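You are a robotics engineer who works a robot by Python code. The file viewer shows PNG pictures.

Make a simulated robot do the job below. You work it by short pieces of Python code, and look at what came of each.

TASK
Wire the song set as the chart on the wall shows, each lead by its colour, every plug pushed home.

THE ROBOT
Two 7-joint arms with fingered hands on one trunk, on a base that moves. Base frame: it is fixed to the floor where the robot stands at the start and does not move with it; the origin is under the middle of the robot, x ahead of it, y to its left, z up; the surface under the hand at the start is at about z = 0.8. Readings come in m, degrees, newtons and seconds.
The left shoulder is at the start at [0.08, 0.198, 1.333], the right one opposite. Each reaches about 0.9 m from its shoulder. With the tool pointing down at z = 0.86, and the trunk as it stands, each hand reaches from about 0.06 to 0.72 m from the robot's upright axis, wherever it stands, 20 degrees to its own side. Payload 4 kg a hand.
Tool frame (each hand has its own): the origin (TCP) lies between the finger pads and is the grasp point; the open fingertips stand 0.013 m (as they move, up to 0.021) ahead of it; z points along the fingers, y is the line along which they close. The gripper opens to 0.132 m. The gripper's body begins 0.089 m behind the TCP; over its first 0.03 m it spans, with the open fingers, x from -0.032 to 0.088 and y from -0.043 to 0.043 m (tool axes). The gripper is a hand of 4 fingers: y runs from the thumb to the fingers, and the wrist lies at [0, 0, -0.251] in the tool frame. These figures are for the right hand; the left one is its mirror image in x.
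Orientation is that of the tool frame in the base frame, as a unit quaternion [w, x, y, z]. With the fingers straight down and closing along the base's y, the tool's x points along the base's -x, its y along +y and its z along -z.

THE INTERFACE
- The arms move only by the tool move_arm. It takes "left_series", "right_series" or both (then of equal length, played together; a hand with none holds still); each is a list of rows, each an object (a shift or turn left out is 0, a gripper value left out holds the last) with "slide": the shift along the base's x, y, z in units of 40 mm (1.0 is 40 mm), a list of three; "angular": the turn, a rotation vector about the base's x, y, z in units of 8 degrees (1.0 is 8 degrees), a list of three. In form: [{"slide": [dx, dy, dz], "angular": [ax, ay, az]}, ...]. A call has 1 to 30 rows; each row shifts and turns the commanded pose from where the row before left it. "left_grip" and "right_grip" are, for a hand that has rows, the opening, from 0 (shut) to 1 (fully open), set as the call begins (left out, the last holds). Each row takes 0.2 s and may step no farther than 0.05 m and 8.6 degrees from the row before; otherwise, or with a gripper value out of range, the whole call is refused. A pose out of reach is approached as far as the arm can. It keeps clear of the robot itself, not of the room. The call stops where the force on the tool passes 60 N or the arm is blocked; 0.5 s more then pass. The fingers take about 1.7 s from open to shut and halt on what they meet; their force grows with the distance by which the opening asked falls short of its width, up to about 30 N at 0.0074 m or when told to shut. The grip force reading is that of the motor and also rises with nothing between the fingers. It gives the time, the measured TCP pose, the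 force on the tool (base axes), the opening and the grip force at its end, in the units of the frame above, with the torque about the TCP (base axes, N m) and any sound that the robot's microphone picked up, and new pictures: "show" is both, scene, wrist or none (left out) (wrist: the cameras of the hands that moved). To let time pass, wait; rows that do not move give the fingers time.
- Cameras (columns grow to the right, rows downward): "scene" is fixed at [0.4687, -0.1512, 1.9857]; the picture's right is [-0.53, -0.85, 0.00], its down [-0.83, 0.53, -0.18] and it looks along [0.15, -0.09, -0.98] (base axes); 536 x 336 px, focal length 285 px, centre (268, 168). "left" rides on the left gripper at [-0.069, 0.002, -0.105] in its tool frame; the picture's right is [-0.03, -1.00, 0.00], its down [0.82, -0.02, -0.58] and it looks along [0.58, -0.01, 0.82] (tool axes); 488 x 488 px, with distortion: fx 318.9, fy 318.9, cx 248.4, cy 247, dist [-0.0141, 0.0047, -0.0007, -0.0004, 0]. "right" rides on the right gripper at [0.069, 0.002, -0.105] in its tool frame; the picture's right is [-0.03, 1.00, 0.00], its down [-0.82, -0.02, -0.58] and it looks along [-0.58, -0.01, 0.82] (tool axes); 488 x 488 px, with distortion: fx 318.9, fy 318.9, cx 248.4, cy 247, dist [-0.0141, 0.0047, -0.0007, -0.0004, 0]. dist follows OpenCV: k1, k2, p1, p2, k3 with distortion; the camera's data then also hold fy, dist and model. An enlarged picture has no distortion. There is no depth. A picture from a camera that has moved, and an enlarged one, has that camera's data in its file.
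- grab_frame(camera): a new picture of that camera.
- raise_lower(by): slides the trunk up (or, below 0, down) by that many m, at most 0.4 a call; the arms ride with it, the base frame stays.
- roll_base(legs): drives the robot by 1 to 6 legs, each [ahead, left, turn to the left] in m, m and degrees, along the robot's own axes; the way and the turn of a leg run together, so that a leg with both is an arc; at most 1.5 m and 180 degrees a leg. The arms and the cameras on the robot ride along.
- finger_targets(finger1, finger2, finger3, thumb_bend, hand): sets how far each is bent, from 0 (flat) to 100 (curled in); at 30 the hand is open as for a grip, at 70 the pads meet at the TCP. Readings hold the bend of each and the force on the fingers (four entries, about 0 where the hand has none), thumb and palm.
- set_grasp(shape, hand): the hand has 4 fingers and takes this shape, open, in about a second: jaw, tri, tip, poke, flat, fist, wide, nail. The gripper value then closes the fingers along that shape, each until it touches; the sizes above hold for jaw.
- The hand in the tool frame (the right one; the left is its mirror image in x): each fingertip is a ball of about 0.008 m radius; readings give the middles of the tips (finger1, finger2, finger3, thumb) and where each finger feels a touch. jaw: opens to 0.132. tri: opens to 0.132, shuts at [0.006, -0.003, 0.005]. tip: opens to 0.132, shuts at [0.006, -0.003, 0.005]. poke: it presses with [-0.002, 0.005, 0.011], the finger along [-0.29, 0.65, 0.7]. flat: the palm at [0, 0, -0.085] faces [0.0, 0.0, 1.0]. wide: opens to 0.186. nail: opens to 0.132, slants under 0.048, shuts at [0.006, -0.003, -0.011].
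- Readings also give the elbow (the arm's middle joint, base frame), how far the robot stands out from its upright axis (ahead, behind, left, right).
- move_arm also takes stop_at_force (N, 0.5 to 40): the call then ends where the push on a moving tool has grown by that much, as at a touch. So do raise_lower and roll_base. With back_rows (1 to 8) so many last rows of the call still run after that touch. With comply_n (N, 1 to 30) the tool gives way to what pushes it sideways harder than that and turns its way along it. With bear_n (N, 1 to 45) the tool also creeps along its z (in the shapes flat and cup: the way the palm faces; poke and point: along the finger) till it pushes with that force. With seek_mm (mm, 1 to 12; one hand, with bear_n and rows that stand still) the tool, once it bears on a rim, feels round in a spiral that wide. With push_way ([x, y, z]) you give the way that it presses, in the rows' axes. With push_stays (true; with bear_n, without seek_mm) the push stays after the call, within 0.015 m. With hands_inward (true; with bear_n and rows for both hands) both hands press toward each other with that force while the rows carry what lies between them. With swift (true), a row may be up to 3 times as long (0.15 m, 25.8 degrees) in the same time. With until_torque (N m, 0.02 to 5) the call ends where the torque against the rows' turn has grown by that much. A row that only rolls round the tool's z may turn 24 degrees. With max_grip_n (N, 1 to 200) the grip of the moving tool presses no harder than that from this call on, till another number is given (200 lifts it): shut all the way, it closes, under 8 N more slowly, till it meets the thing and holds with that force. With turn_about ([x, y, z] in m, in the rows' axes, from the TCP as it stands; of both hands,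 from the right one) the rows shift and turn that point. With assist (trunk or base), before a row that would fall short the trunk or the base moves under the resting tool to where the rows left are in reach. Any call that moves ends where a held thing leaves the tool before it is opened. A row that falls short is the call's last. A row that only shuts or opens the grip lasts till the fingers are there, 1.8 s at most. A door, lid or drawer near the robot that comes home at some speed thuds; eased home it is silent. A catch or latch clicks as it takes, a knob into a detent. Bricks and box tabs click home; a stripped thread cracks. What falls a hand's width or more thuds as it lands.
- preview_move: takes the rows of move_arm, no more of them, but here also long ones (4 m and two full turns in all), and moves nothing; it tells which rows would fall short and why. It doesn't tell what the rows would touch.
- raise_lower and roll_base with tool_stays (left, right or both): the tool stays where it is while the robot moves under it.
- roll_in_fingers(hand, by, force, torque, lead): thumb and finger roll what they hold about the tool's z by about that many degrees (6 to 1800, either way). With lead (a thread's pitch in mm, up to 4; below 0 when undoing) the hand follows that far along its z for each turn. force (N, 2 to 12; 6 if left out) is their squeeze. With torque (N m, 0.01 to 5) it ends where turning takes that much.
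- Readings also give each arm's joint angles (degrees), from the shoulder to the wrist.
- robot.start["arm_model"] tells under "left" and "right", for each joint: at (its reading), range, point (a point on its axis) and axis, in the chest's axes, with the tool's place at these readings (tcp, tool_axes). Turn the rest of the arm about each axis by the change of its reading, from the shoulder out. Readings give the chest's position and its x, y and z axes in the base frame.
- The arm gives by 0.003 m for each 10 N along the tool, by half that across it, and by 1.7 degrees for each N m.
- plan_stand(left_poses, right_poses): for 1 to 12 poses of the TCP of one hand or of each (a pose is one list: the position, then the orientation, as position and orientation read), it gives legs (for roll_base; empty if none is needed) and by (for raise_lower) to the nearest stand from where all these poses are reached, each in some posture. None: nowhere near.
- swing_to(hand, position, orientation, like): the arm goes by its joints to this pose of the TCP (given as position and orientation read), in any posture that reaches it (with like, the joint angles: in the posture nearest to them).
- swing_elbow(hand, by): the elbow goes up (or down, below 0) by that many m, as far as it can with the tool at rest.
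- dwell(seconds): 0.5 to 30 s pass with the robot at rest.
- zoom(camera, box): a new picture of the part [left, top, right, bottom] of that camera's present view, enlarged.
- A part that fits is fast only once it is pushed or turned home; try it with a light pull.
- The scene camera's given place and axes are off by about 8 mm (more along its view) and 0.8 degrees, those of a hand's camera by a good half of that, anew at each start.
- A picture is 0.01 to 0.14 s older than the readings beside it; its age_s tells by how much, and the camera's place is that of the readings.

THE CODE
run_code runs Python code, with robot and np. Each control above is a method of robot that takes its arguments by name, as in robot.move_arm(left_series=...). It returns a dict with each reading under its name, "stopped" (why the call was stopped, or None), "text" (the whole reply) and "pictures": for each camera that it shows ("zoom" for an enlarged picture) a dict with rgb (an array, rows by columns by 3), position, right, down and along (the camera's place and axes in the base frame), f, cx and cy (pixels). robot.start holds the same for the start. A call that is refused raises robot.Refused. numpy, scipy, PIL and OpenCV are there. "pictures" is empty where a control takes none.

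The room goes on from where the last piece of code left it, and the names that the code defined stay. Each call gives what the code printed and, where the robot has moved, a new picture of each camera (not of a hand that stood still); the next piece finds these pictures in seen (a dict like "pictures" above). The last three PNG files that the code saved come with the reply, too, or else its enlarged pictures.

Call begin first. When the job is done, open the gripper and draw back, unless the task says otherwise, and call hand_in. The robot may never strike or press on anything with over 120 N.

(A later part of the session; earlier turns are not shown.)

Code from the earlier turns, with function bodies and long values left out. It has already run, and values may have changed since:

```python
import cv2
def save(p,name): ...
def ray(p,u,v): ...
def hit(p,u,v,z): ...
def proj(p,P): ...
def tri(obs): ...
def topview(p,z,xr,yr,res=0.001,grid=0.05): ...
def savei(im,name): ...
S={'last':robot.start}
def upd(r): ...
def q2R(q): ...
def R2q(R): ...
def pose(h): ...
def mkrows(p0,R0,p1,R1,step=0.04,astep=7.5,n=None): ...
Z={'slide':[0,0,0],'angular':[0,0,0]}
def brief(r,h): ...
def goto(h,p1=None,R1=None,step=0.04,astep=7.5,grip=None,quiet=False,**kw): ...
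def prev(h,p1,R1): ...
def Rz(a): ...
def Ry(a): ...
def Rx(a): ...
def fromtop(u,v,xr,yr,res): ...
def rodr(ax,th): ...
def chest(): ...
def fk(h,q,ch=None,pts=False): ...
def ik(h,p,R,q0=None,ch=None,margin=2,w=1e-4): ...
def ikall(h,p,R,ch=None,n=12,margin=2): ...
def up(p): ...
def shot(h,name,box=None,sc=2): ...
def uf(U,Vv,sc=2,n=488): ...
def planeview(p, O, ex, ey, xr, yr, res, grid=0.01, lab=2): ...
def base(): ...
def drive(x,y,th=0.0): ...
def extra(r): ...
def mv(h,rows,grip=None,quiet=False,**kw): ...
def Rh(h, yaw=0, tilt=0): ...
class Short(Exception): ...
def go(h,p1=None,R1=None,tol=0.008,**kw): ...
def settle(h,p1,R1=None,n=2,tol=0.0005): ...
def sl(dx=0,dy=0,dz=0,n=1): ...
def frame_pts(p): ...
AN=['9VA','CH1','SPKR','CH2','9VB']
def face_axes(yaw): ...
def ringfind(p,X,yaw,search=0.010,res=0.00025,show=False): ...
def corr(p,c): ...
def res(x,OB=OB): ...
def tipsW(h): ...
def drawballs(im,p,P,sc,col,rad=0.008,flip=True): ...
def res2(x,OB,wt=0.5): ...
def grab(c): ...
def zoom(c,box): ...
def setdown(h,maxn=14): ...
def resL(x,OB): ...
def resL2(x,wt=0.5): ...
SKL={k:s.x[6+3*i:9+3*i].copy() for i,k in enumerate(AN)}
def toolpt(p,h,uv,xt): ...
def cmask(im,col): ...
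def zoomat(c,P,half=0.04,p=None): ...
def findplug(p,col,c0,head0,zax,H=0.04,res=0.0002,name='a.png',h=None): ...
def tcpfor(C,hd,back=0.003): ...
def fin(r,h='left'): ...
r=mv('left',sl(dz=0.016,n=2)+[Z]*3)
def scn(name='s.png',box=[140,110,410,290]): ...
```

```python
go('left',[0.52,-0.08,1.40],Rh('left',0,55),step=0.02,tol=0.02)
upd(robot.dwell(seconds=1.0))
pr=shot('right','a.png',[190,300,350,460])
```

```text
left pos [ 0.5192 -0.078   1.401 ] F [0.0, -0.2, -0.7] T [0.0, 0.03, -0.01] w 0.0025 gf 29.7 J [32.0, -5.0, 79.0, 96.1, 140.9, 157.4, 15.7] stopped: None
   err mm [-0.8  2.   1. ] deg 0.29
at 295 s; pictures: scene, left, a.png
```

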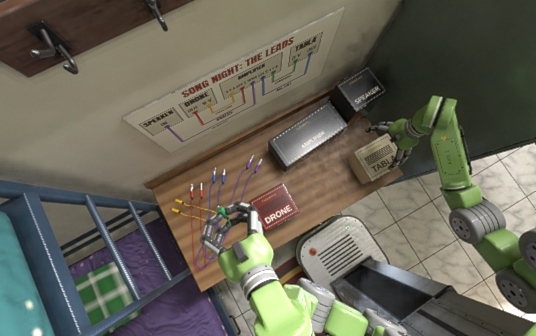

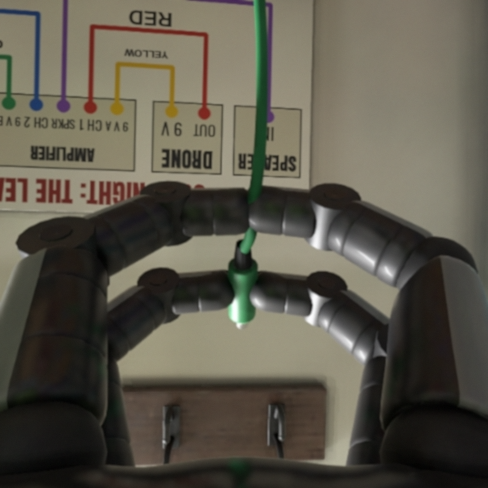

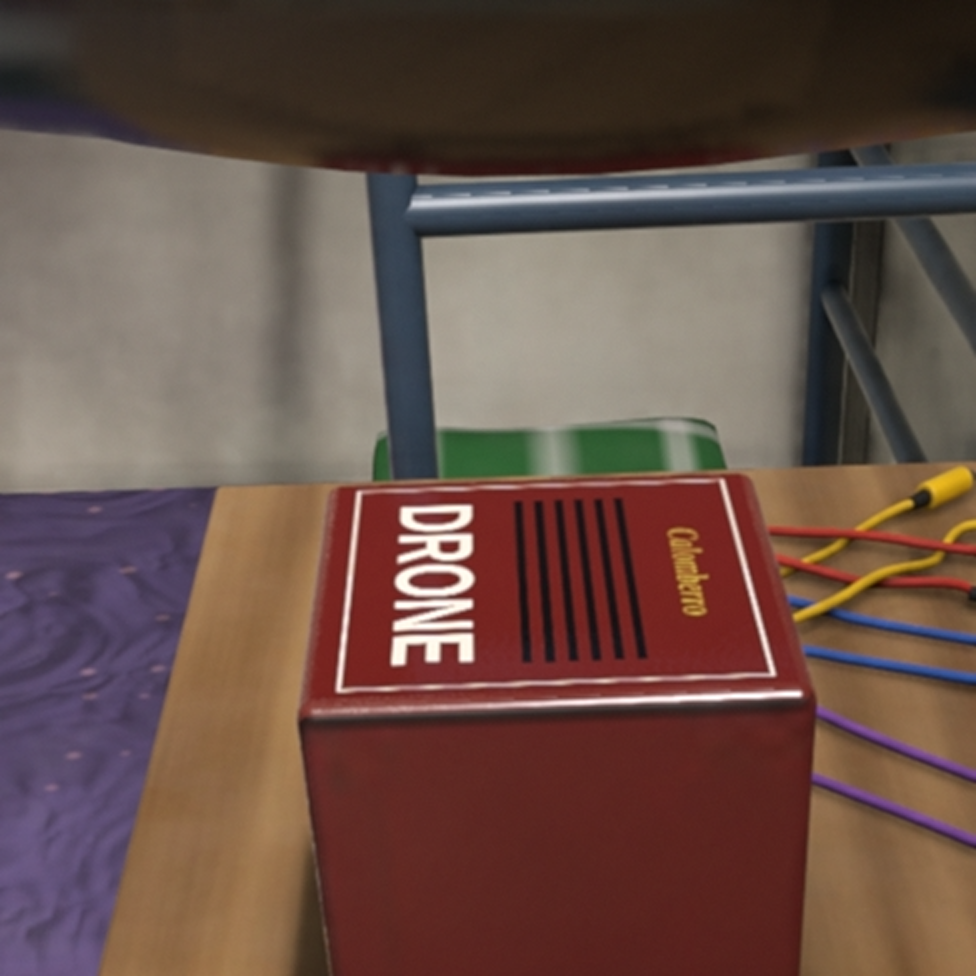

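```python
go('left',[0.50,-0.36,1.40],Rh('left',-10,55),step=0.015,tol=0.02)
go('left',[0.50,-0.36,1.28],Rh('left',-10,42),step=0.015,tol=0.02)
upd(robot.dwell(seconds=2.0))
pr=shot('right','a.png')
```

```text
left pos [ 0.5001 -0.3606  1.3992] F [0.0, 0.2, -1.0] T [0.03, 0.01, -0.01] w 0.0025 gf 29.9 J [-30.7, -16.7, 89.0, 95.2, 100.3, 149.8, 33.3] stopped: None
   err mm [ 0.1 -0.6 -0.8] deg 0.35
  left pos [ 0.501  -0.3592  1.2805] F [1.1, 0.4, -0.8] T [-0.03, -0.01, -0.01] w 0.0025 gf 29.7 J [-27.9, -23.1, 78.5, 98.9, 106.4, 148.7, 37.4] stopped: None
   err mm [1.  0.8 0.5] deg 0.08
at 308 s; pictures: scene, left, a.png
```

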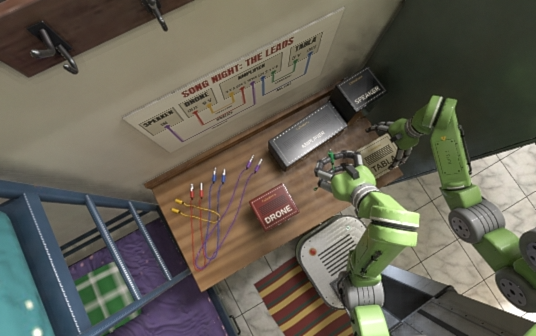

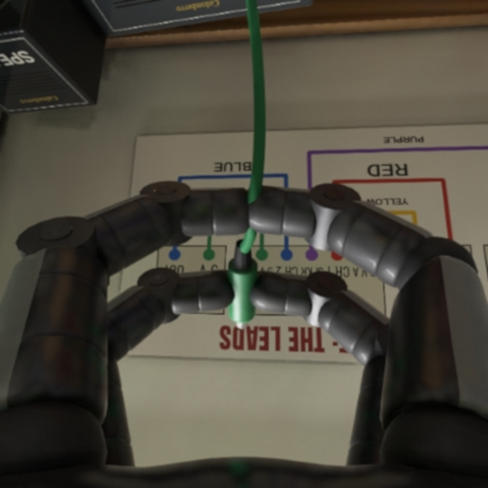

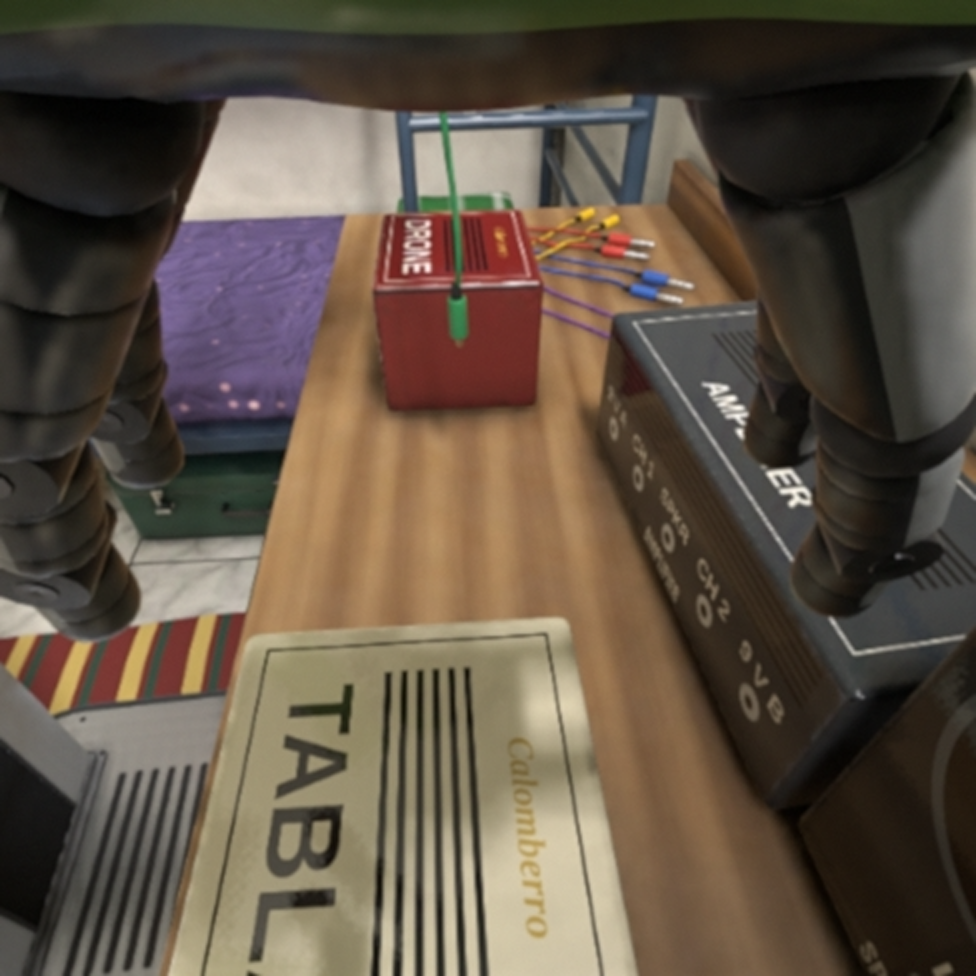

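```python
o,d=ray(pr,*uf(458,344)); print(o+d*(-0.358-o[1])/d[1])
go('right',[0.44,-0.68,1.04],Rh('right',75,12),tol=0.02)
go('left',[0.48,-0.37,1.19],Rh('left',-10,30),step=0.015,tol=0.02)
go('left',[0.47,-0.42,1.12],Rh('left',-10,20),step=0.012,tol=0.02)
pr=shot('right','a.png')
```

```text
[ 0.48314538 -0.358       0.91903264]
  right pos [ 0.4394 -0.6804  1.0395] F [0.6, -0.2, 0.0] T [0.01, -0.02, -0.02] w 0.1314 gf 0.1 J [21.5, -38.7, 87.4, 62.2, 134.4, 145.9, -60.0] stopped: None
   err mm [-0.6 -0.4 -0.5] deg 0.28
  left pos [ 0.4807 -0.3706  1.1889] F [-0.2, -0.5, -0.2] T [-0.03, 0.01, 0.0] w 0.0025 gf 29.6 J [-28.9, -26.7, 72.8, 96.2, 108.7, 149.2, 41.2] stopped: None
   err mm [ 0.7 -0.6 -1.1] deg 0.06
  left pos [ 0.4703 -0.4191  1.1195] F [0.5, 0.3, 0.1] T [-0.02, 0.01, -0.01] w 0.0025 gf 29.9 J [-35.1, -19.2, 64.8, 86.6, 108.6, 150.2, 48.0] stopped: None
   err mm [ 0.3  0.9 -0.5] deg 0.43
at 316 s; pictures: scene, right, left, a.png
```

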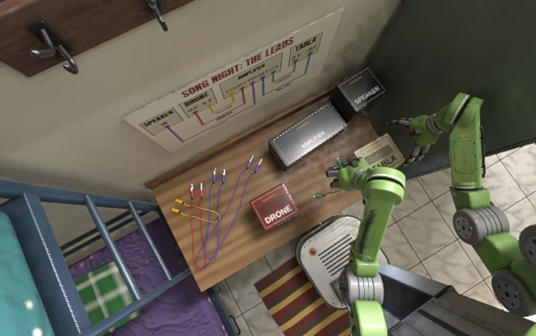

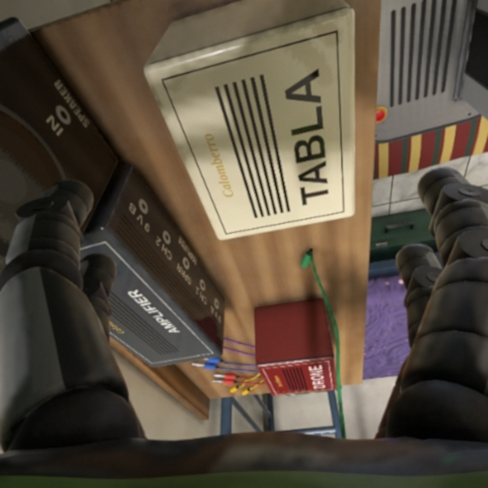

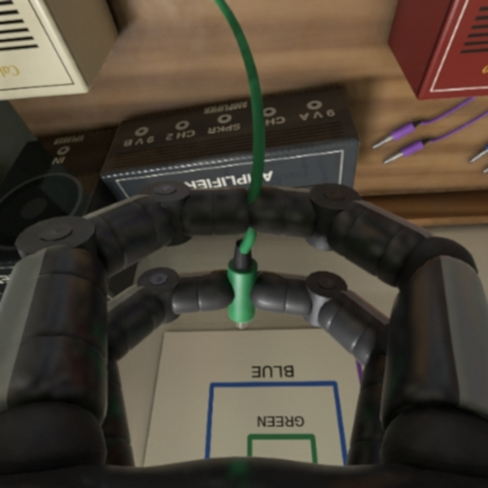

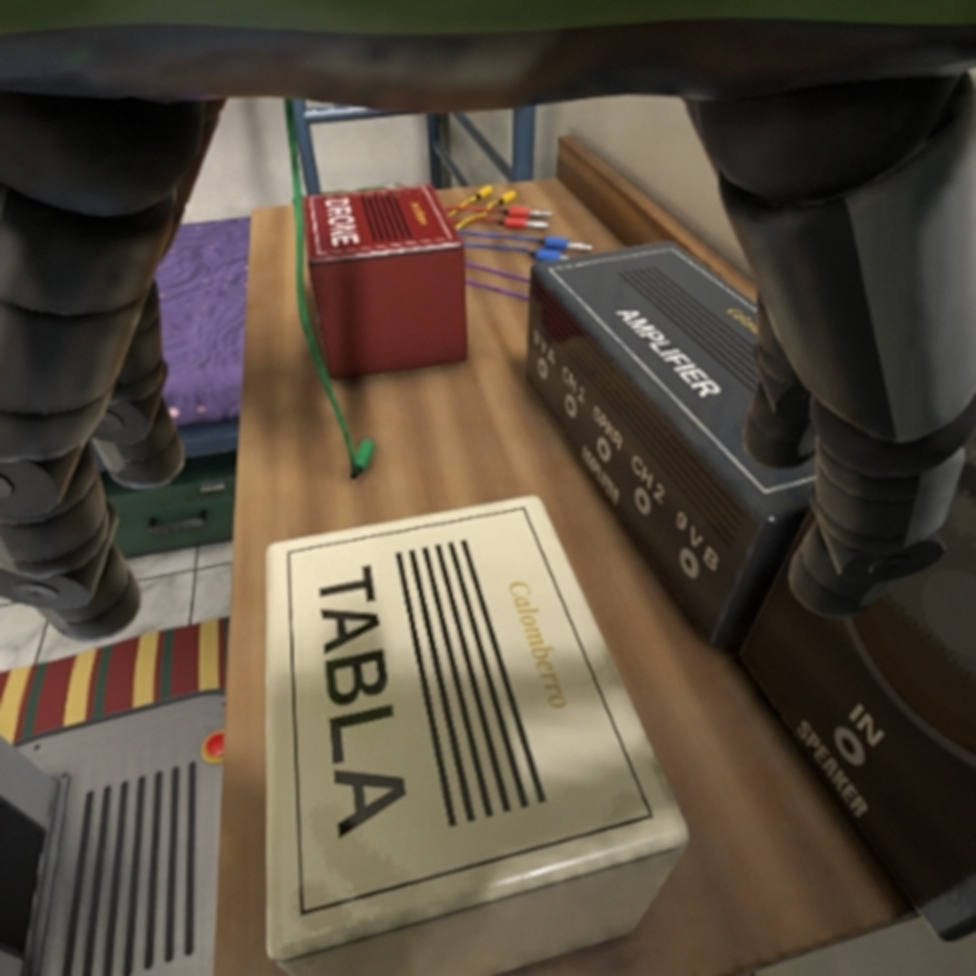

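```python
go('left',[0.51,-0.46,1.02],Rh('left',0,5),step=0.015,tol=0.02)
go('left',[0.52,-0.46,0.92],Rh('left',2,0),step=0.015,tol=0.02)
go('right',[0.50,-0.66,1.0],Rh('right',85,8),tol=0.02)
upd(robot.dwell(seconds=0.6))
pL,RL=pose('left')
Pp=pL+RL.apply([0.018,0,-0.011])
zr=zoomat('right',Pp,0.06); savei(cv2.resize(up(zr),None,fx=2,fy=2,interpolation=cv2.INTER_CUBIC),'a.png')
zl=zoomat('left',Pp+RL.apply([0.005,0,0]),0.035); savei(cv2.resize(up(zl),None,fx=2,fy=2,interpolation=cv2.INTER_CUBIC),'b.png')
savei(planeview(zr,pL,RL.apply([1,0,0]),RL.apply([0,0,-1]),(-0.04,0.06),(-0.02,0.04),0.00012,0.005),'c.png')
```

```text
left pos [ 0.5102 -0.4598  1.0211] F [0.2, 0.4, 0.0] T [-0.01, 0.01, -0.02] w 0.0025 gf 30.0 J [-33.2, 5.7, 41.3, 68.6, 119.9, 144.3, 64.7] stopped: None
   err mm [0.2 0.2 1.1] deg 0.36
  left pos [ 0.5206 -0.4597  0.9194] F [-0.8, 0.2, -0.4] T [0.02, -0.01, -0.01] w 0.0025 gf 29.8 J [-31.2, 15.7, 22.1, 62.0, 136.7, 124.1, 79.6] stopped: None
   err mm [ 0.6  0.3 -0.6] deg 0.31
  right pos [ 0.4998 -0.6595  1.0002] F [0.1, -0.1, 0.2] T [0.02, 0.0, 0.0] w 0.1314 gf 0.1 J [13.2, -21.2, 74.7, 52.6, 137.1, 136.4, -57.0] stopped: None
   err mm [-0.2  0.5  0.2] deg 0.38
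at 325 s; pictures: scene, right, left, a.png, b.png, c.png
```

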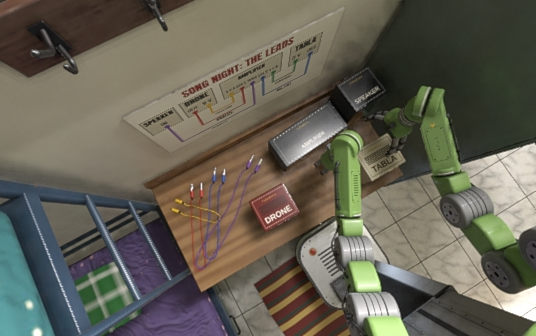

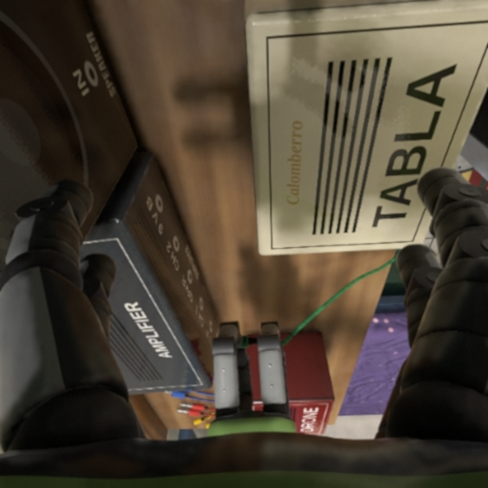

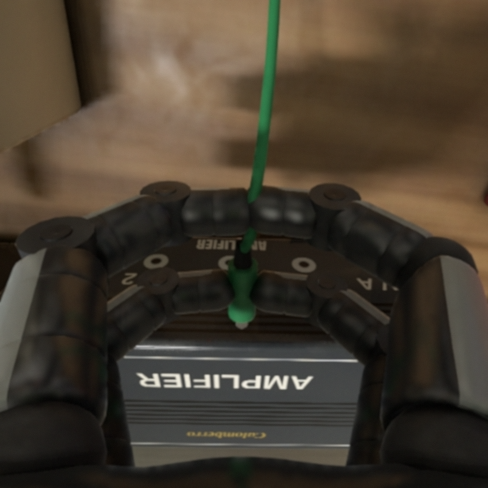

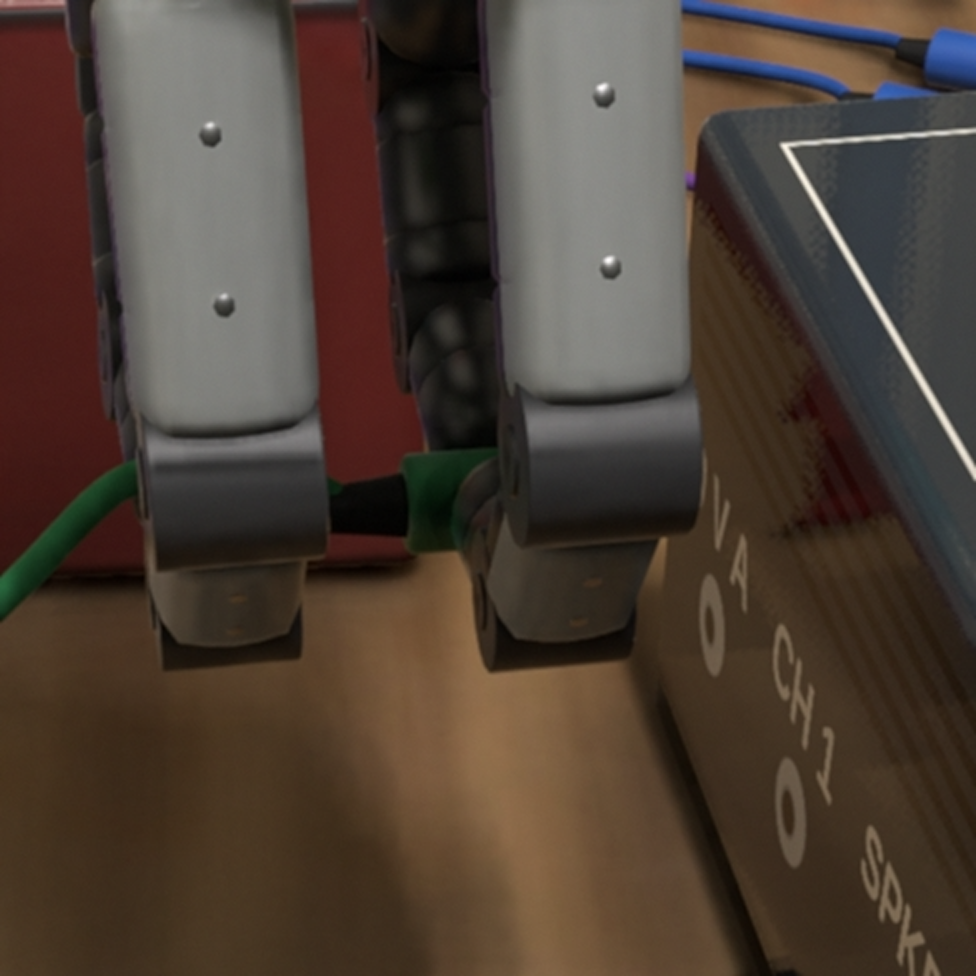

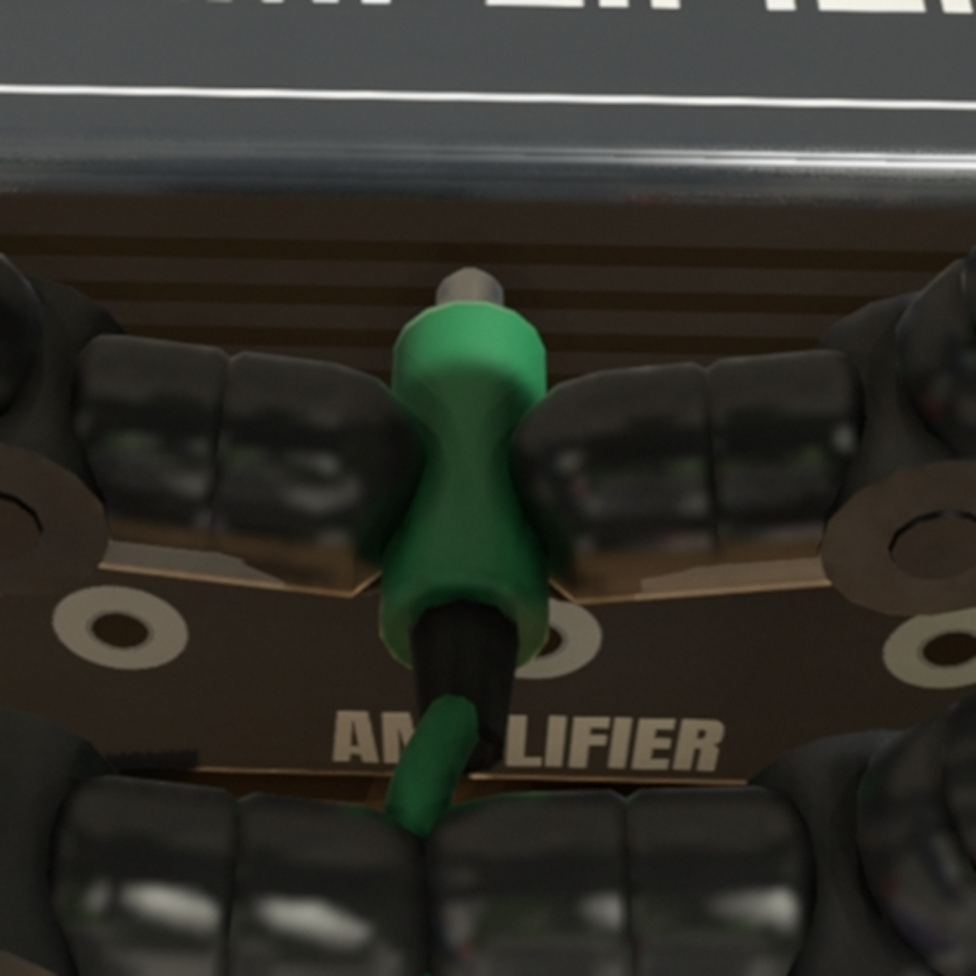

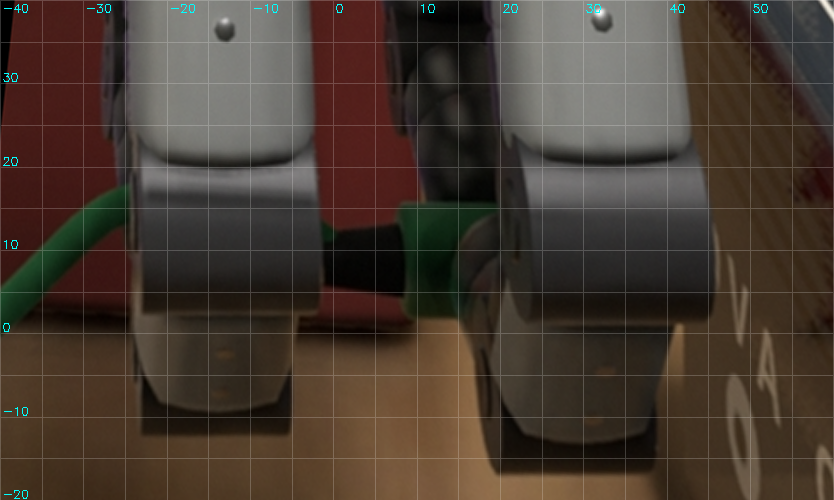

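```python
def toolz(p,h,uv,zt,pz=None):
    pT,RT=pose(h) if pz is None else pz; o,d=ray(p,*uv); o=RT.inv().apply(o-pT); d=RT.inv().apply(d); return o+d*(zt-o[2])/d[2]
for uv in [(470,301),(469.5,360),(464.5,620),(463,720)]: print(np.round(toolz(zl,'left',uf(*uv),-0.010)*1000,1))
a=toolz(zl,'left',uf(380,620),-0.010); b=toolz(zl,'left',uf(549,620),-0.010); print(np.linalg.norm(a-b))
a=toolz(zl,'left',uf(393,360),-0.010); b=toolz(zl,'left',uf(546,360),-0.010); print(np.linalg.norm(a-b))
a=toolz(zl,'left',uf(437,295),-0.010); b=toolz(zl,'left',uf(504,295),-0.010); print(np.linalg.norm(a-b))
go('right',[0.42,-0.68,1.05],Rh('right',0,0),tol=0.02)
prev('left',[0.555,-0.578,0.828],Rh('left',2,0))
print(S['last']['chest position'])
for dz in (0,-0.05,-0.1,-0.15):
    c,Cm=chest(); q,e,a=ik('left',np.array([0.565,-0.578,0.828]),Rh('left',2,0),ch=(c+[0,0,dz],Cm),margin=1); print(dz,np.round(q),round(e,4),np.round(fk('left',q,(c+[0,0,dz],Cm),pts=True)[2][2:6],2).tolist())
```

```text
[ 43.5  -1.3 -10. ]
[ 36.9  -1.3 -10. ]
[ 11.5  -1.3 -10. ]
[  3.1  -1.3 -10. ]
0.011639555991461367
0.011772384845941116
0.005310797516008286
  right pos [ 0.4192 -0.6802  1.0513] F [0.4, 0.3, -0.2] T [-0.01, -0.03, -0.02] w 0.1314 gf 0.0 J [13.3, -39.6, 81.6, 74.0, 111.3, 157.8, 8.4] stopped: None
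   err mm [-0.8 -0.2  1.3] deg 0.43
left hand would fall short: row 3 (row 3: the arm is stretched; short by 0.035 m and 0.0 degrees; the last pose is in reach with the trunk moved by -0.2 m; with assist the robot looks for a place from which the rows are in reach)
left fingertips at the last pose, as now bent (base frame): [[0.538, -0.583, 0.84], [0.574, -0.588, 0.839], [0.573, -0.567, 0.84], [0.537, -0.573, 0.84]]
[0.0274, -0.4102, 1.4312]
0 [-39.  58. -12.  19. 161.  70. 111.] 0.0186 [[0.22, -0.3, 1.34], [0.33, -0.39, 1.25], [0.39, -0.44, 1.18], [0.53, -0.55, 1.09]]
-0.05 [-39.  62. -12.  19. 157.  80. 108.] 0.0062 [[0.22, -0.3, 1.3], [0.34, -0.4, 1.22], [0.4, -0.45, 1.16], [0.55, -0.57, 1.08]]
-0.1 [-39.  54.  -2.  30. 150.  98. 100.] 0.0 [[0.21, -0.3, 1.23], [0.33, -0.39, 1.16], [0.4, -0.45, 1.11], [0.57, -0.58, 1.08]]
-0.15 [-39.  47.   8.  38. 142. 114.  93.] 0.0 [[0.2, -0.29, 1.17], [0.33, -0.39, 1.1], [0.4, -0.45, 1.07], [0.57, -0.58, 1.08]]
at 329 s; pictures: scene, right
```

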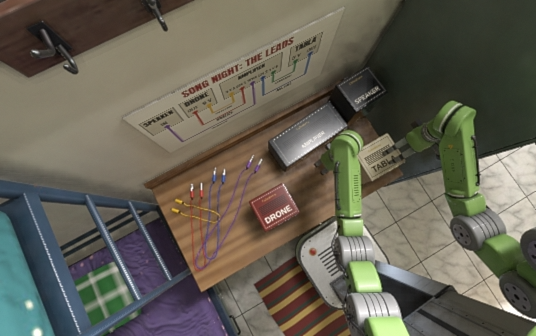

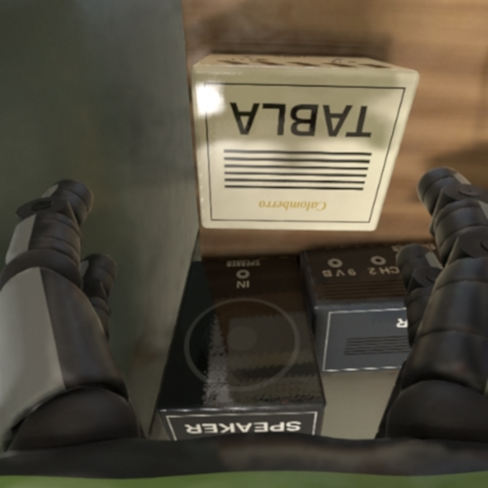

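```python
go('right',[0.47,-0.66,1.20],Rh('right',0,30),tol=0.02,grip=0.3)
go('right',[0.48,-0.64,1.42],Rh('right',0,60),tol=0.02)
r=upd(robot.raise_lower(by=-0.13,tool_stays='left')); extra(r); brief(r,'left'); brief(r,'right')
Ri=Rh('left',2.0,0)
go('left',[0.54,-0.52,0.90],Ri,step=0.015)
upd(robot.dwell(seconds=0.5))
pl=shot('left','a.png')
for k in AN:
    uv,mx,P,im=ringfind(pl,SKL[k],2.0,search=0.008); print(k,round(mx,2),np.round(P,4),np.round((P-SKL[k])*1000,1))
scn()
```

```text
right pos [ 0.4725 -0.6577  1.1995] F [0.0, 0.0, -0.8] T [0.01, 0.0, -0.01] w 0.0603 gf 0.2 J [12.5, -38.2, 80.3, 101.8, 123.2, 151.9, 18.4] stopped: None
   err mm [ 2.5  2.3 -0.5] deg 0.19
  right pos [ 0.4801 -0.6425  1.4188] F [0.2, 0.1, -0.1] T [0.01, -0.01, -0.02] w 0.0383 gf 0.0 J [13.5, -25.2, 92.2, 108.4, 127.3, 154.7, 22.9] stopped: None
   err mm [ 0.1 -2.5 -1.2] deg 0.28
   !! right hand out of reach, approached as far as the arm can: row 1
  left pos [ 0.5204 -0.4588  0.9204] F [0.3, 0.6, 0.6] T [0.0, 0.0, -0.02] w 0.0025 gf 29.5 J [-31.2, 15.1, 28.3, 67.2, 123.5, 143.4, 66.3] stopped: None
  right pos [ 0.4789 -0.6419  1.3353] F [0.6, -0.8, 0.8] T [0.01, -0.01, -0.01] w 0.0383 gf 0.0 J [13.6, -24.0, 86.4, 113.2, 127.2, 154.9, 22.8] stopped: None
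  left pos [ 0.5392 -0.5218  0.8996] F [0.2, 0.5, -1.6] T [0.01, -0.04, 0.01] w 0.0025 gf 30.1 J [-35.8, 29.3, 15.8, 58.0, 133.4, 129.2, 81.0] stopped: None
   err mm [-0.8 -1.8 -0.4] deg 0.17
9VA 0.38 [ 0.5933 -0.3573  0.8317] [-0.   0.8 -8.4]
CH1 0.16 [ 0.5944 -0.4051  0.8309] [-0.3  7.5 -9.2]
SPKR 0.98 [ 0.5961 -0.4672  0.8431] [-0.   0.1  2.9]
CH2 0.41 [ 0.5967 -0.5306  0.8393] [ 0.3 -9.2 -1.7]
9VB 0.94 [ 0.5976 -0.5734  0.8453] [-0.1  2.7  4.2]
at 339 s; pictures: scene, right, left, a.png, s.png
```

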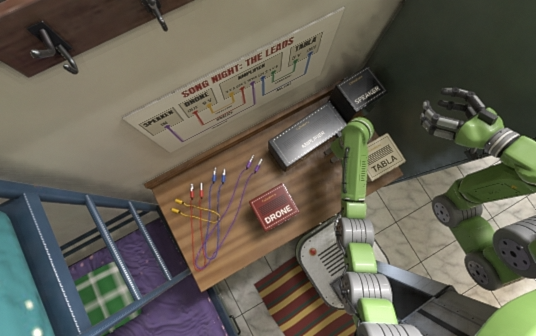

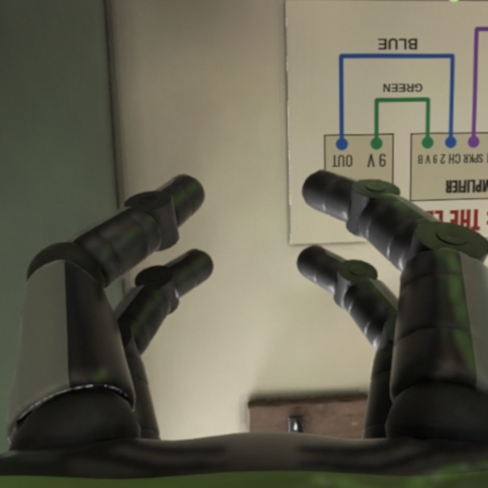

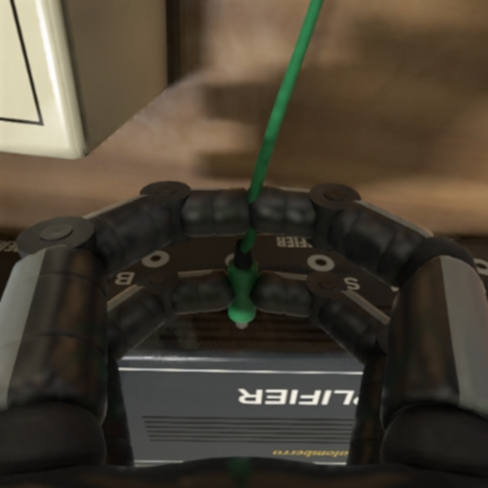

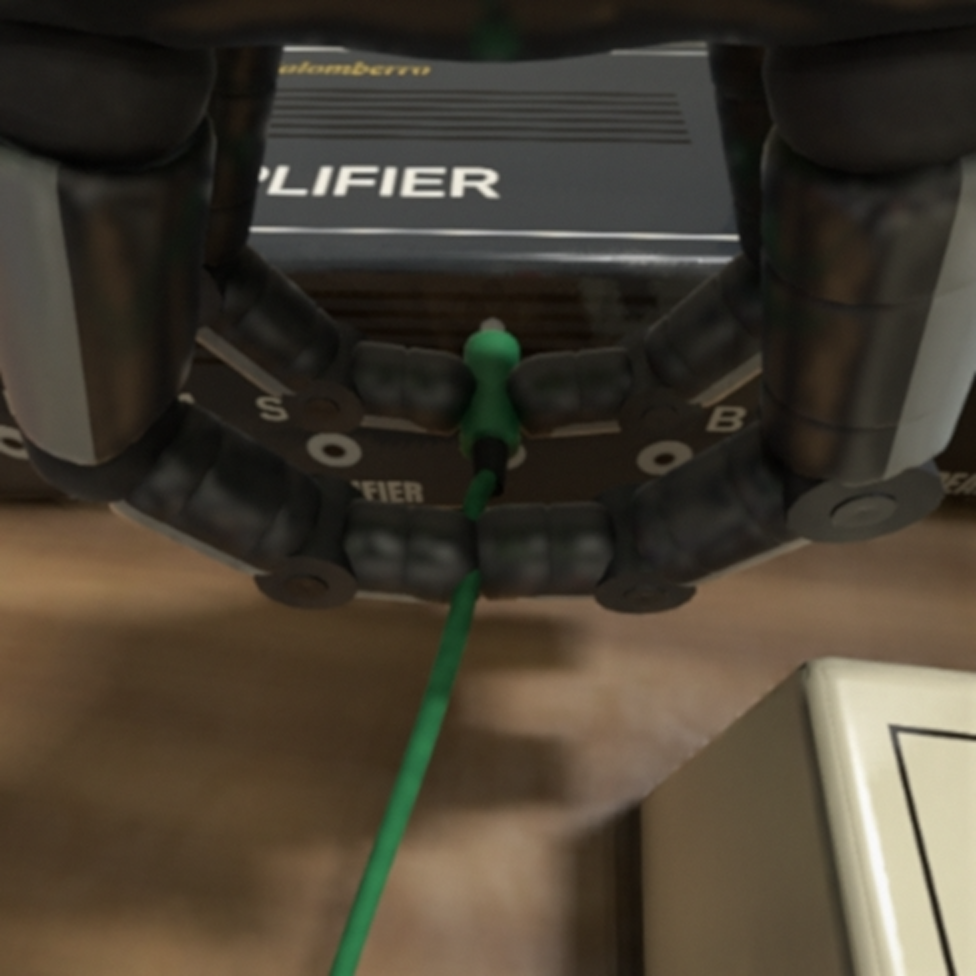

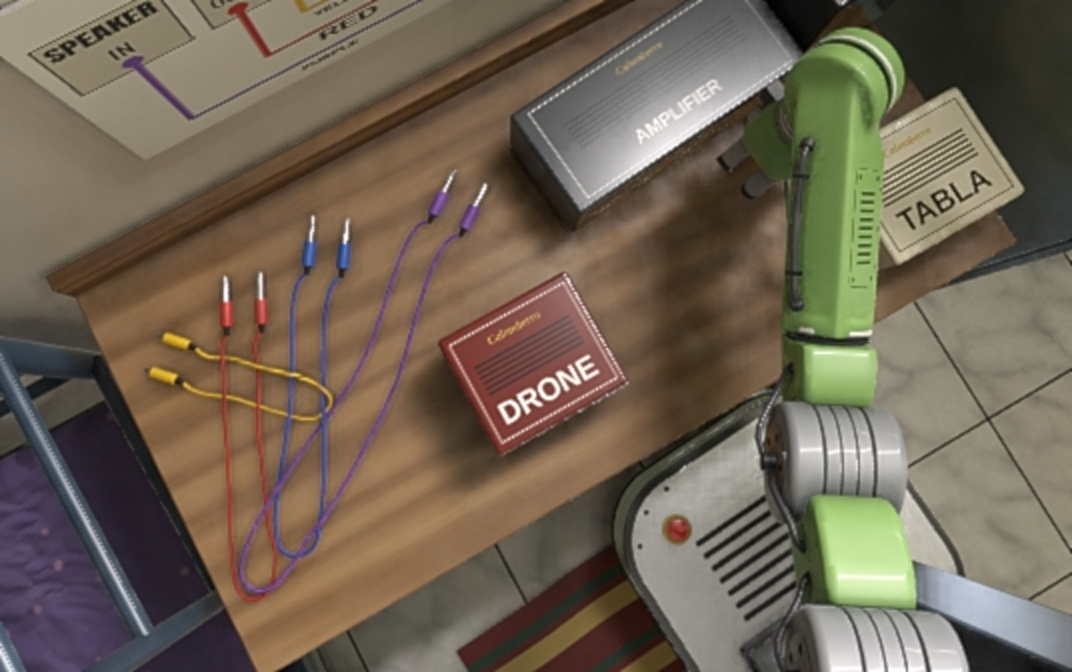

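```python
print('tabla corner',hit(pl,*uf(808,662),0.917))
tipT=np.array([0.0462,-0.0013,-0.010])
def tcp_for_tip(P,R,tipT): return np.array(P)-R.apply(tipT)
Sg=np.array([0.600,-0.5755,0.841]); nrm=Rz(2).apply([1,0,0])
T=tcp_for_tip(Sg-0.008*nrm,Ri,tipT); print(T)
prev('left',T+[0.02,0,0],Ri)
go('left',[T[0],T[1],0.90],Ri,step=0.01,stop_at_force=5)
go('left',T,Ri,step=0.008,stop_at_force=5)
settle('left',T,Ri)
def tipview(h,name='a.png',half=0.025):
    p,R=pose(h); z=zoomat(h,p+R.apply(tipT),half); savei(cv2.resize(up(z),None,fx=2,fy=2,interpolation=cv2.INTER_CUBIC),name); return z
z=tipview('left')
```

```text
tabla corner [ 0.50642749 -0.56708031  0.917     ]
[ 0.54587839 -0.57869076  0.831     ]
every row is in reach
left fingertips at the last pose, as now bent (base frame): [[0.549, -0.582, 0.844], [0.585, -0.588, 0.843], [0.584, -0.567, 0.844], [0.547, -0.572, 0.844]]
  left pos [ 0.5455 -0.5781  0.8995] F [0.3, 1.2, -0.4] T [0.0, -0.01, 0.0] w 0.0025 gf 29.7 J [-40.1, 42.6, 7.2, 46.5, 139.8, 118.6, 91.6] stopped: None
   err mm [-0.4  0.6 -0.5] deg 0.23
  left pos [ 0.546  -0.5788  0.8323] F [1.0, 0.5, -0.1] T [-0.01, 0.05, -0.01] w 0.0025 gf 29.8 J [-39.9, 50.1, -3.4, 35.5, 150.2, 98.6, 101.9] stopped: None
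   err mm [ 0.1 -0.1  1.3] deg 0.51
  settled [ 0.5467 -0.5814  0.8311] err [ 0.8 -2.7  0.1] 0.35
at 348 s; pictures: scene, left, a.png
```

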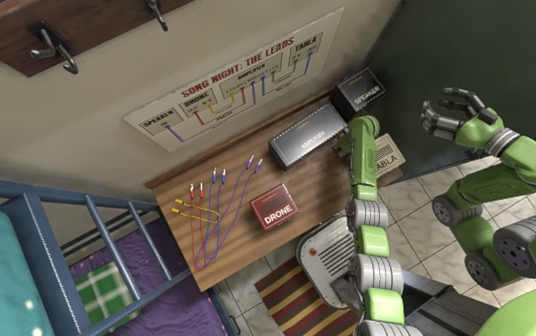

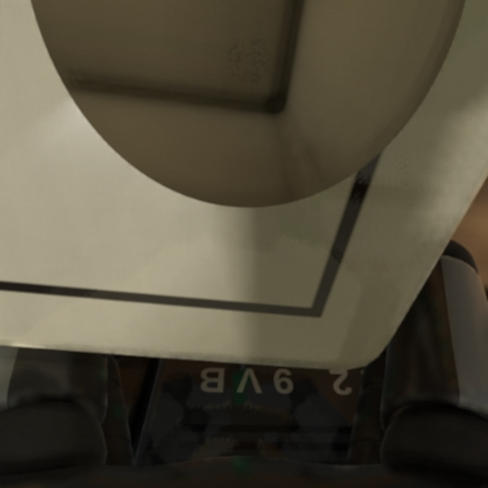

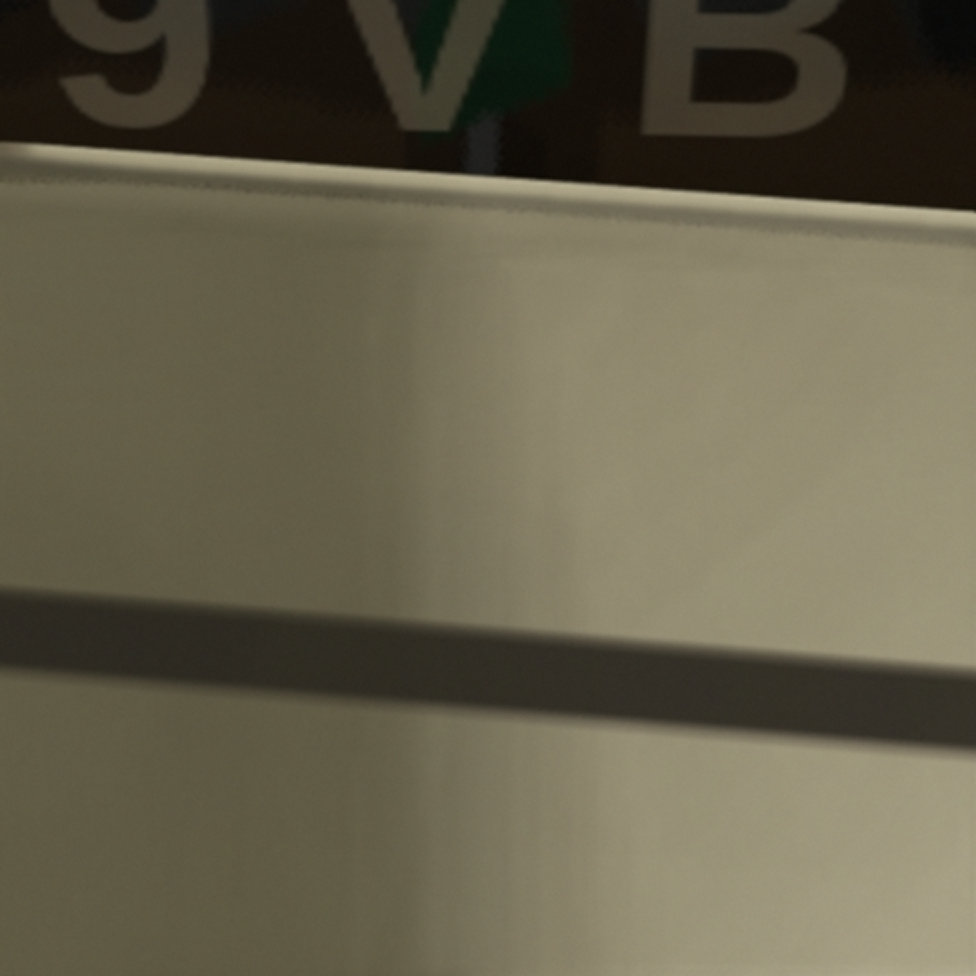

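```python
def hitface(p,uv,P0,yaw):
    n=Rz(yaw).apply([1,0,0]); o,d=ray(p,*uv); return o+d*((P0-o)@n)/(d@n)
a=hitface(z,uf(60,85),Sg,2); b=hitface(z,uf(848,85),Sg,2); print(a,b,(a+b)/2)
def tipW(h): p,R=pose(h); return p+R.apply(tipT)
print(tipW('left'))
def nudge(h,P,R1=None,tol=0.0006,n=6,gain=0.6,tip=True):
    for i in range(n):
        p,R=pose(h); cur=p+R.apply(tipT) if tip else p
        e=np.array(P)-cur; rv=np.zeros(3) if R1 is None else np.degrees((R1*R.inv()).as_rotvec())
        if np.linalg.norm(e)<tol and np.linalg.norm(rv)<0.5: break
        g=1.0 if np.linalg.norm(e)>0.005 else gain
        if np.linalg.norm(rv)<0.4: rv*=0
        k=max(1,int(np.ceil(max(np.linalg.norm(e)/0.01,np.linalg.norm(rv)/4))))
        r=mv(h,[{'slide':[float(x) for x in e*g/0.04/k],'angular':[float(x) for x in rv*gain/8/k]}]*k+[Z],quiet=True)
        if r['stopped']: break
    p,R=pose(h); cur=p+R.apply(tipT) if tip else p
    print('  nudged',np.round(cur,4),'err',np.round((cur-P)*1000,1),'ang',None if R1 is None else round(np.degrees((R1*R.inv()).magnitude()),2),'n',i,'F',S['last'][h+'_ft_force'])
Sg[1]=((a+b)/2)[1]
nudge('left',Sg-0.006*nrm,Ri)
def adv(h,dist,nrm,F,n=None,**kw):
    n=n or max(1,int(round(abs(dist)/0.0015)))
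    r=mv(h,sl(*(nrm*dist),n=n),stop_at_force=F,**kw); print('   tip',np.round(tipW(h),4)); return r
r=adv('left',0.010,nrm,2.5)
z=tipview('left')
```

```text
[ 0.59937142 -0.55749995  0.85919166] [ 0.60068645 -0.59515748  0.85996587] [ 0.60002894 -0.57632871  0.85957876]
[ 0.5927683  -0.57853144  0.8413768 ]
  nudged [ 0.5943 -0.5761  0.841 ] err [ 0.3  0.4 -0. ] ang 0.35 n 1 F [-0.7, 0.9, -0.2]
  left pos [ 0.5568 -0.5788  0.8292] F [-0.3, -0.2, -0.3] T [-0.07, 0.03, -0.01] w 0.0025 gf 30.1 J [-39.4, 55.6, -6.7, 29.2, 152.0, 93.0, 103.4] stopped: None
   tip [ 0.6029 -0.5758  0.8395]
at 352 s; pictures: scene, left, a.png
```

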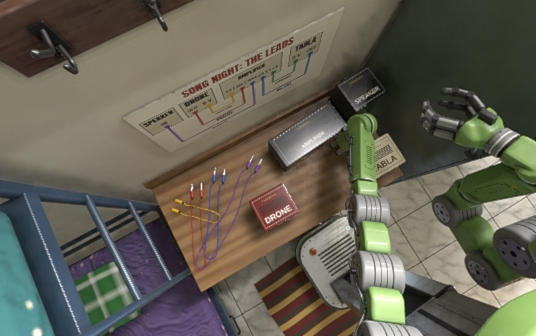

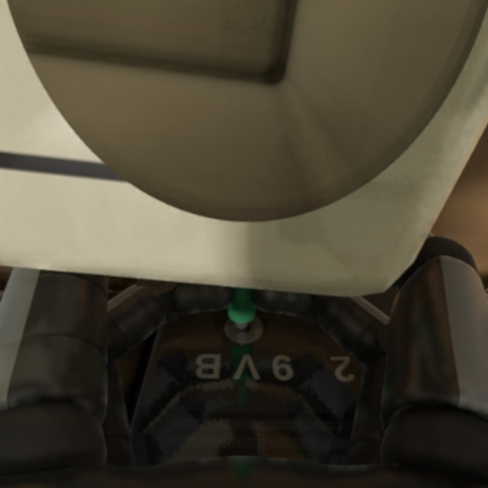

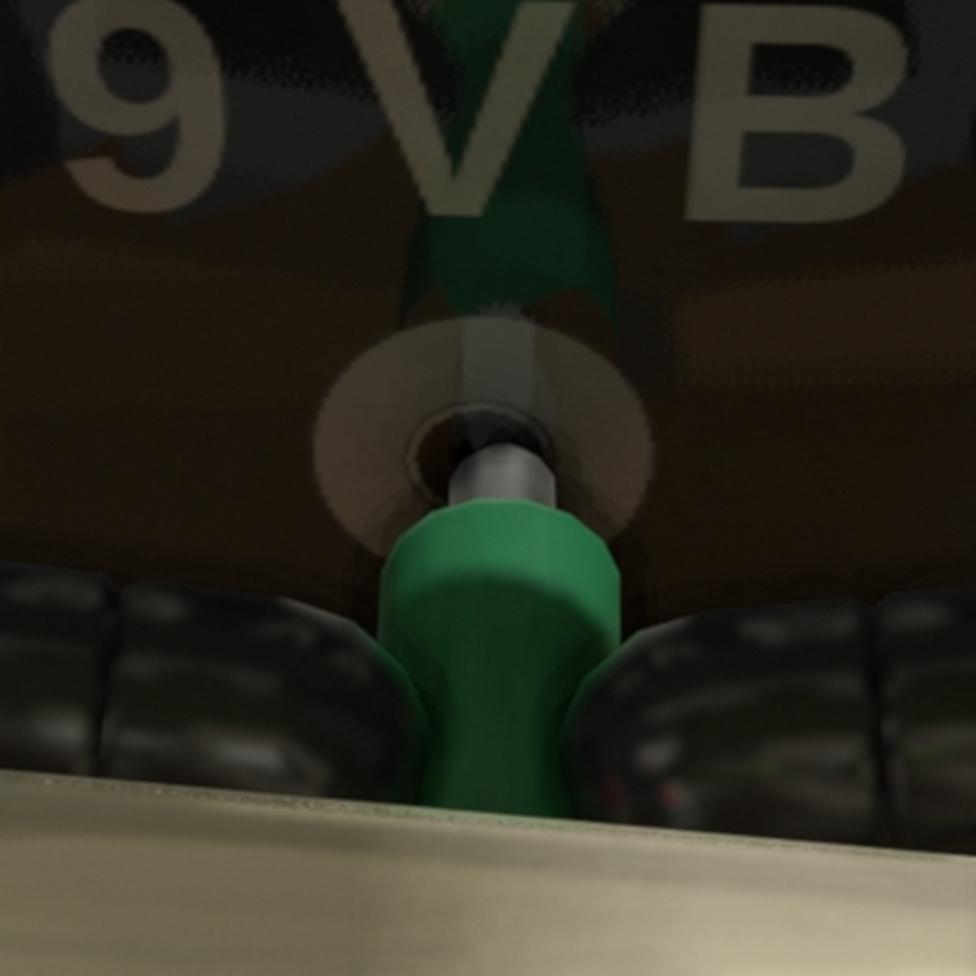

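```python
r=mv('left',sl(dy=0.001,dz=0.0005)+[Z]); print(tipW('left'))
r=adv('left',0.008,nrm,5)
z=tipview('left')
```

```text
left pos [ 0.5575 -0.5771  0.8309] F [-0.6, 0.4, 0.2] T [0.02, -0.01, -0.02] w 0.0025 gf 30.3 J [-39.4, 55.3, -6.4, 29.6, 151.9, 93.3, 103.2] stopped: None
[ 0.60356797 -0.57421117  0.84117262]
   !! stopped in row 5 (left hand): the force on the tool changed by as much as was asked; the commanded pose now lies on the row's line, as far along as the tool got
  left pos [ 0.5612 -0.5782  0.8304] F [-3.1, 0.2, 0.3] T [0.01, -0.06, -0.01] w 0.0025 gf 30.2 J [-39.1, 59.2, -8.7, 25.2, 153.3, 89.6, 104.5] stopped: stopped in row 5 (left hand): the force on the tool changed by as much as was asked; the commanded pose now lies on the row's line, as far along as the tool got
   tip [ 0.6073 -0.5752  0.8407]
at 355 s; pictures: scene, left, a.png
```

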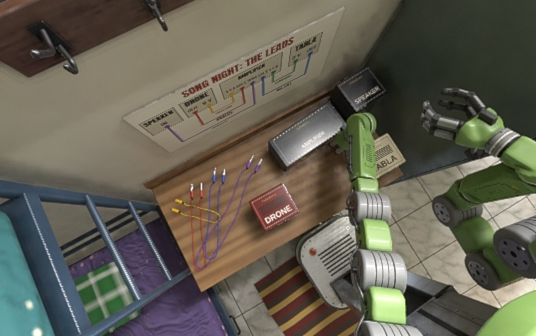

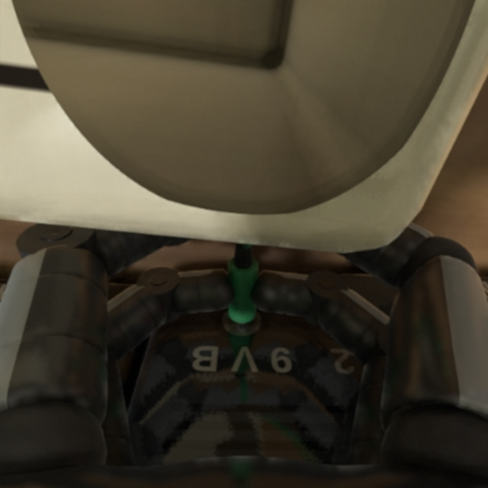

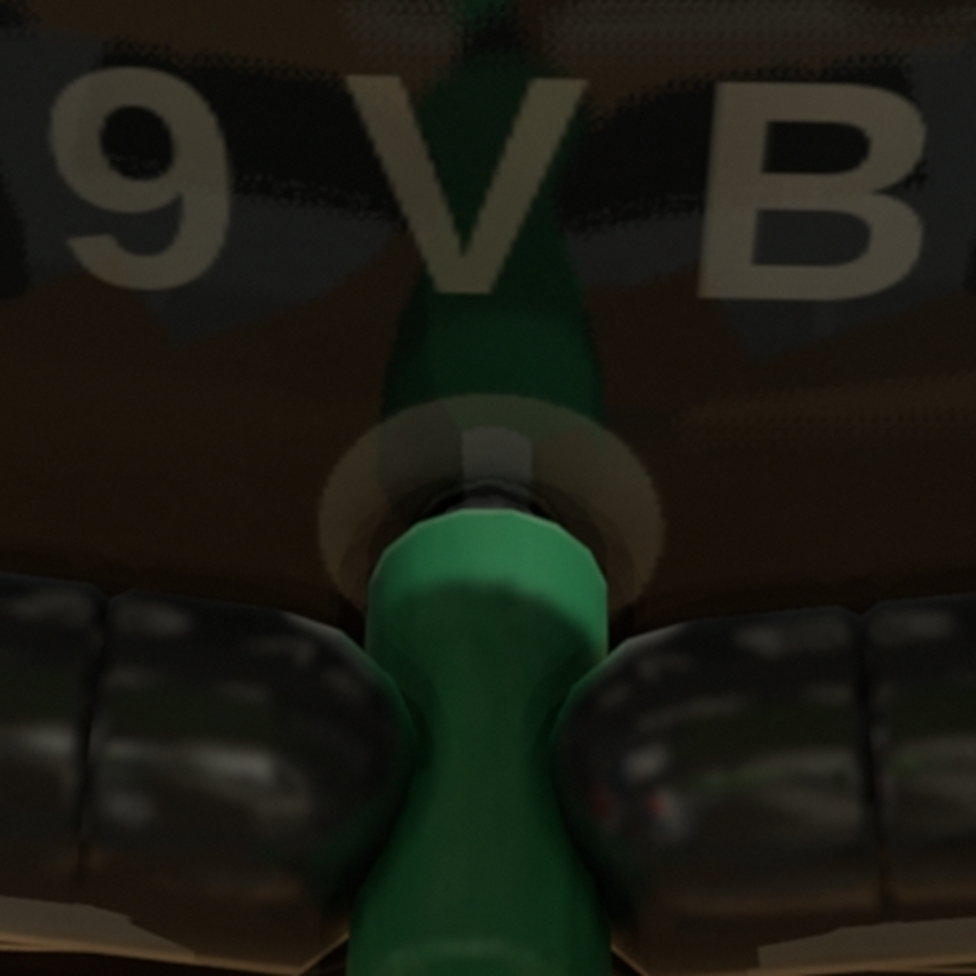

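```python
for i in range(8):
    r=mv('left',sl(*(nrm*0.0015))+[Z]*2,quiet=True); print(np.round(tipW('left'),4),r['left_mean force'],r['left_ft_torque'],r['left_joint angles'][3])
    if -np.array(r['left_mean force'])@nrm>14 or r['stopped']: break
z=tipview('left')
```

```text
[ 0.6074 -0.5754  0.8405] [-4.59, 1.83, 2.32] [0.0, -0.14, 0.03] 23.5
[ 0.6077 -0.5752  0.8407] [-6.14, 0.31, 1.29] [0.0, -0.14, 0.07] 22.2
[ 0.6092 -0.575   0.8408] [-7.36, -0.29, 0.59] [-0.01, -0.09, -0.01] 19.2
   !! left hand out of reach, approached as far as the arm can: row 1 (row 1: the arm is stretched; short by 0.003 m and 0.0 degrees)
Traceback (most recent call last):
  File "code67", line 3, in <module>
    r=mv('left',sl(*(nrm*0.0015))+[Z]*2,quiet=True); print(np.round(tipW('left'),4),r['left_mean force'],r['left_ft_torque'],r['left_joint angles'][3])
                                                                                    ~^^^^^^^^^^^^^^^^^^^
KeyError: 'left_mean force'
at 357 s; pictures: scene
```

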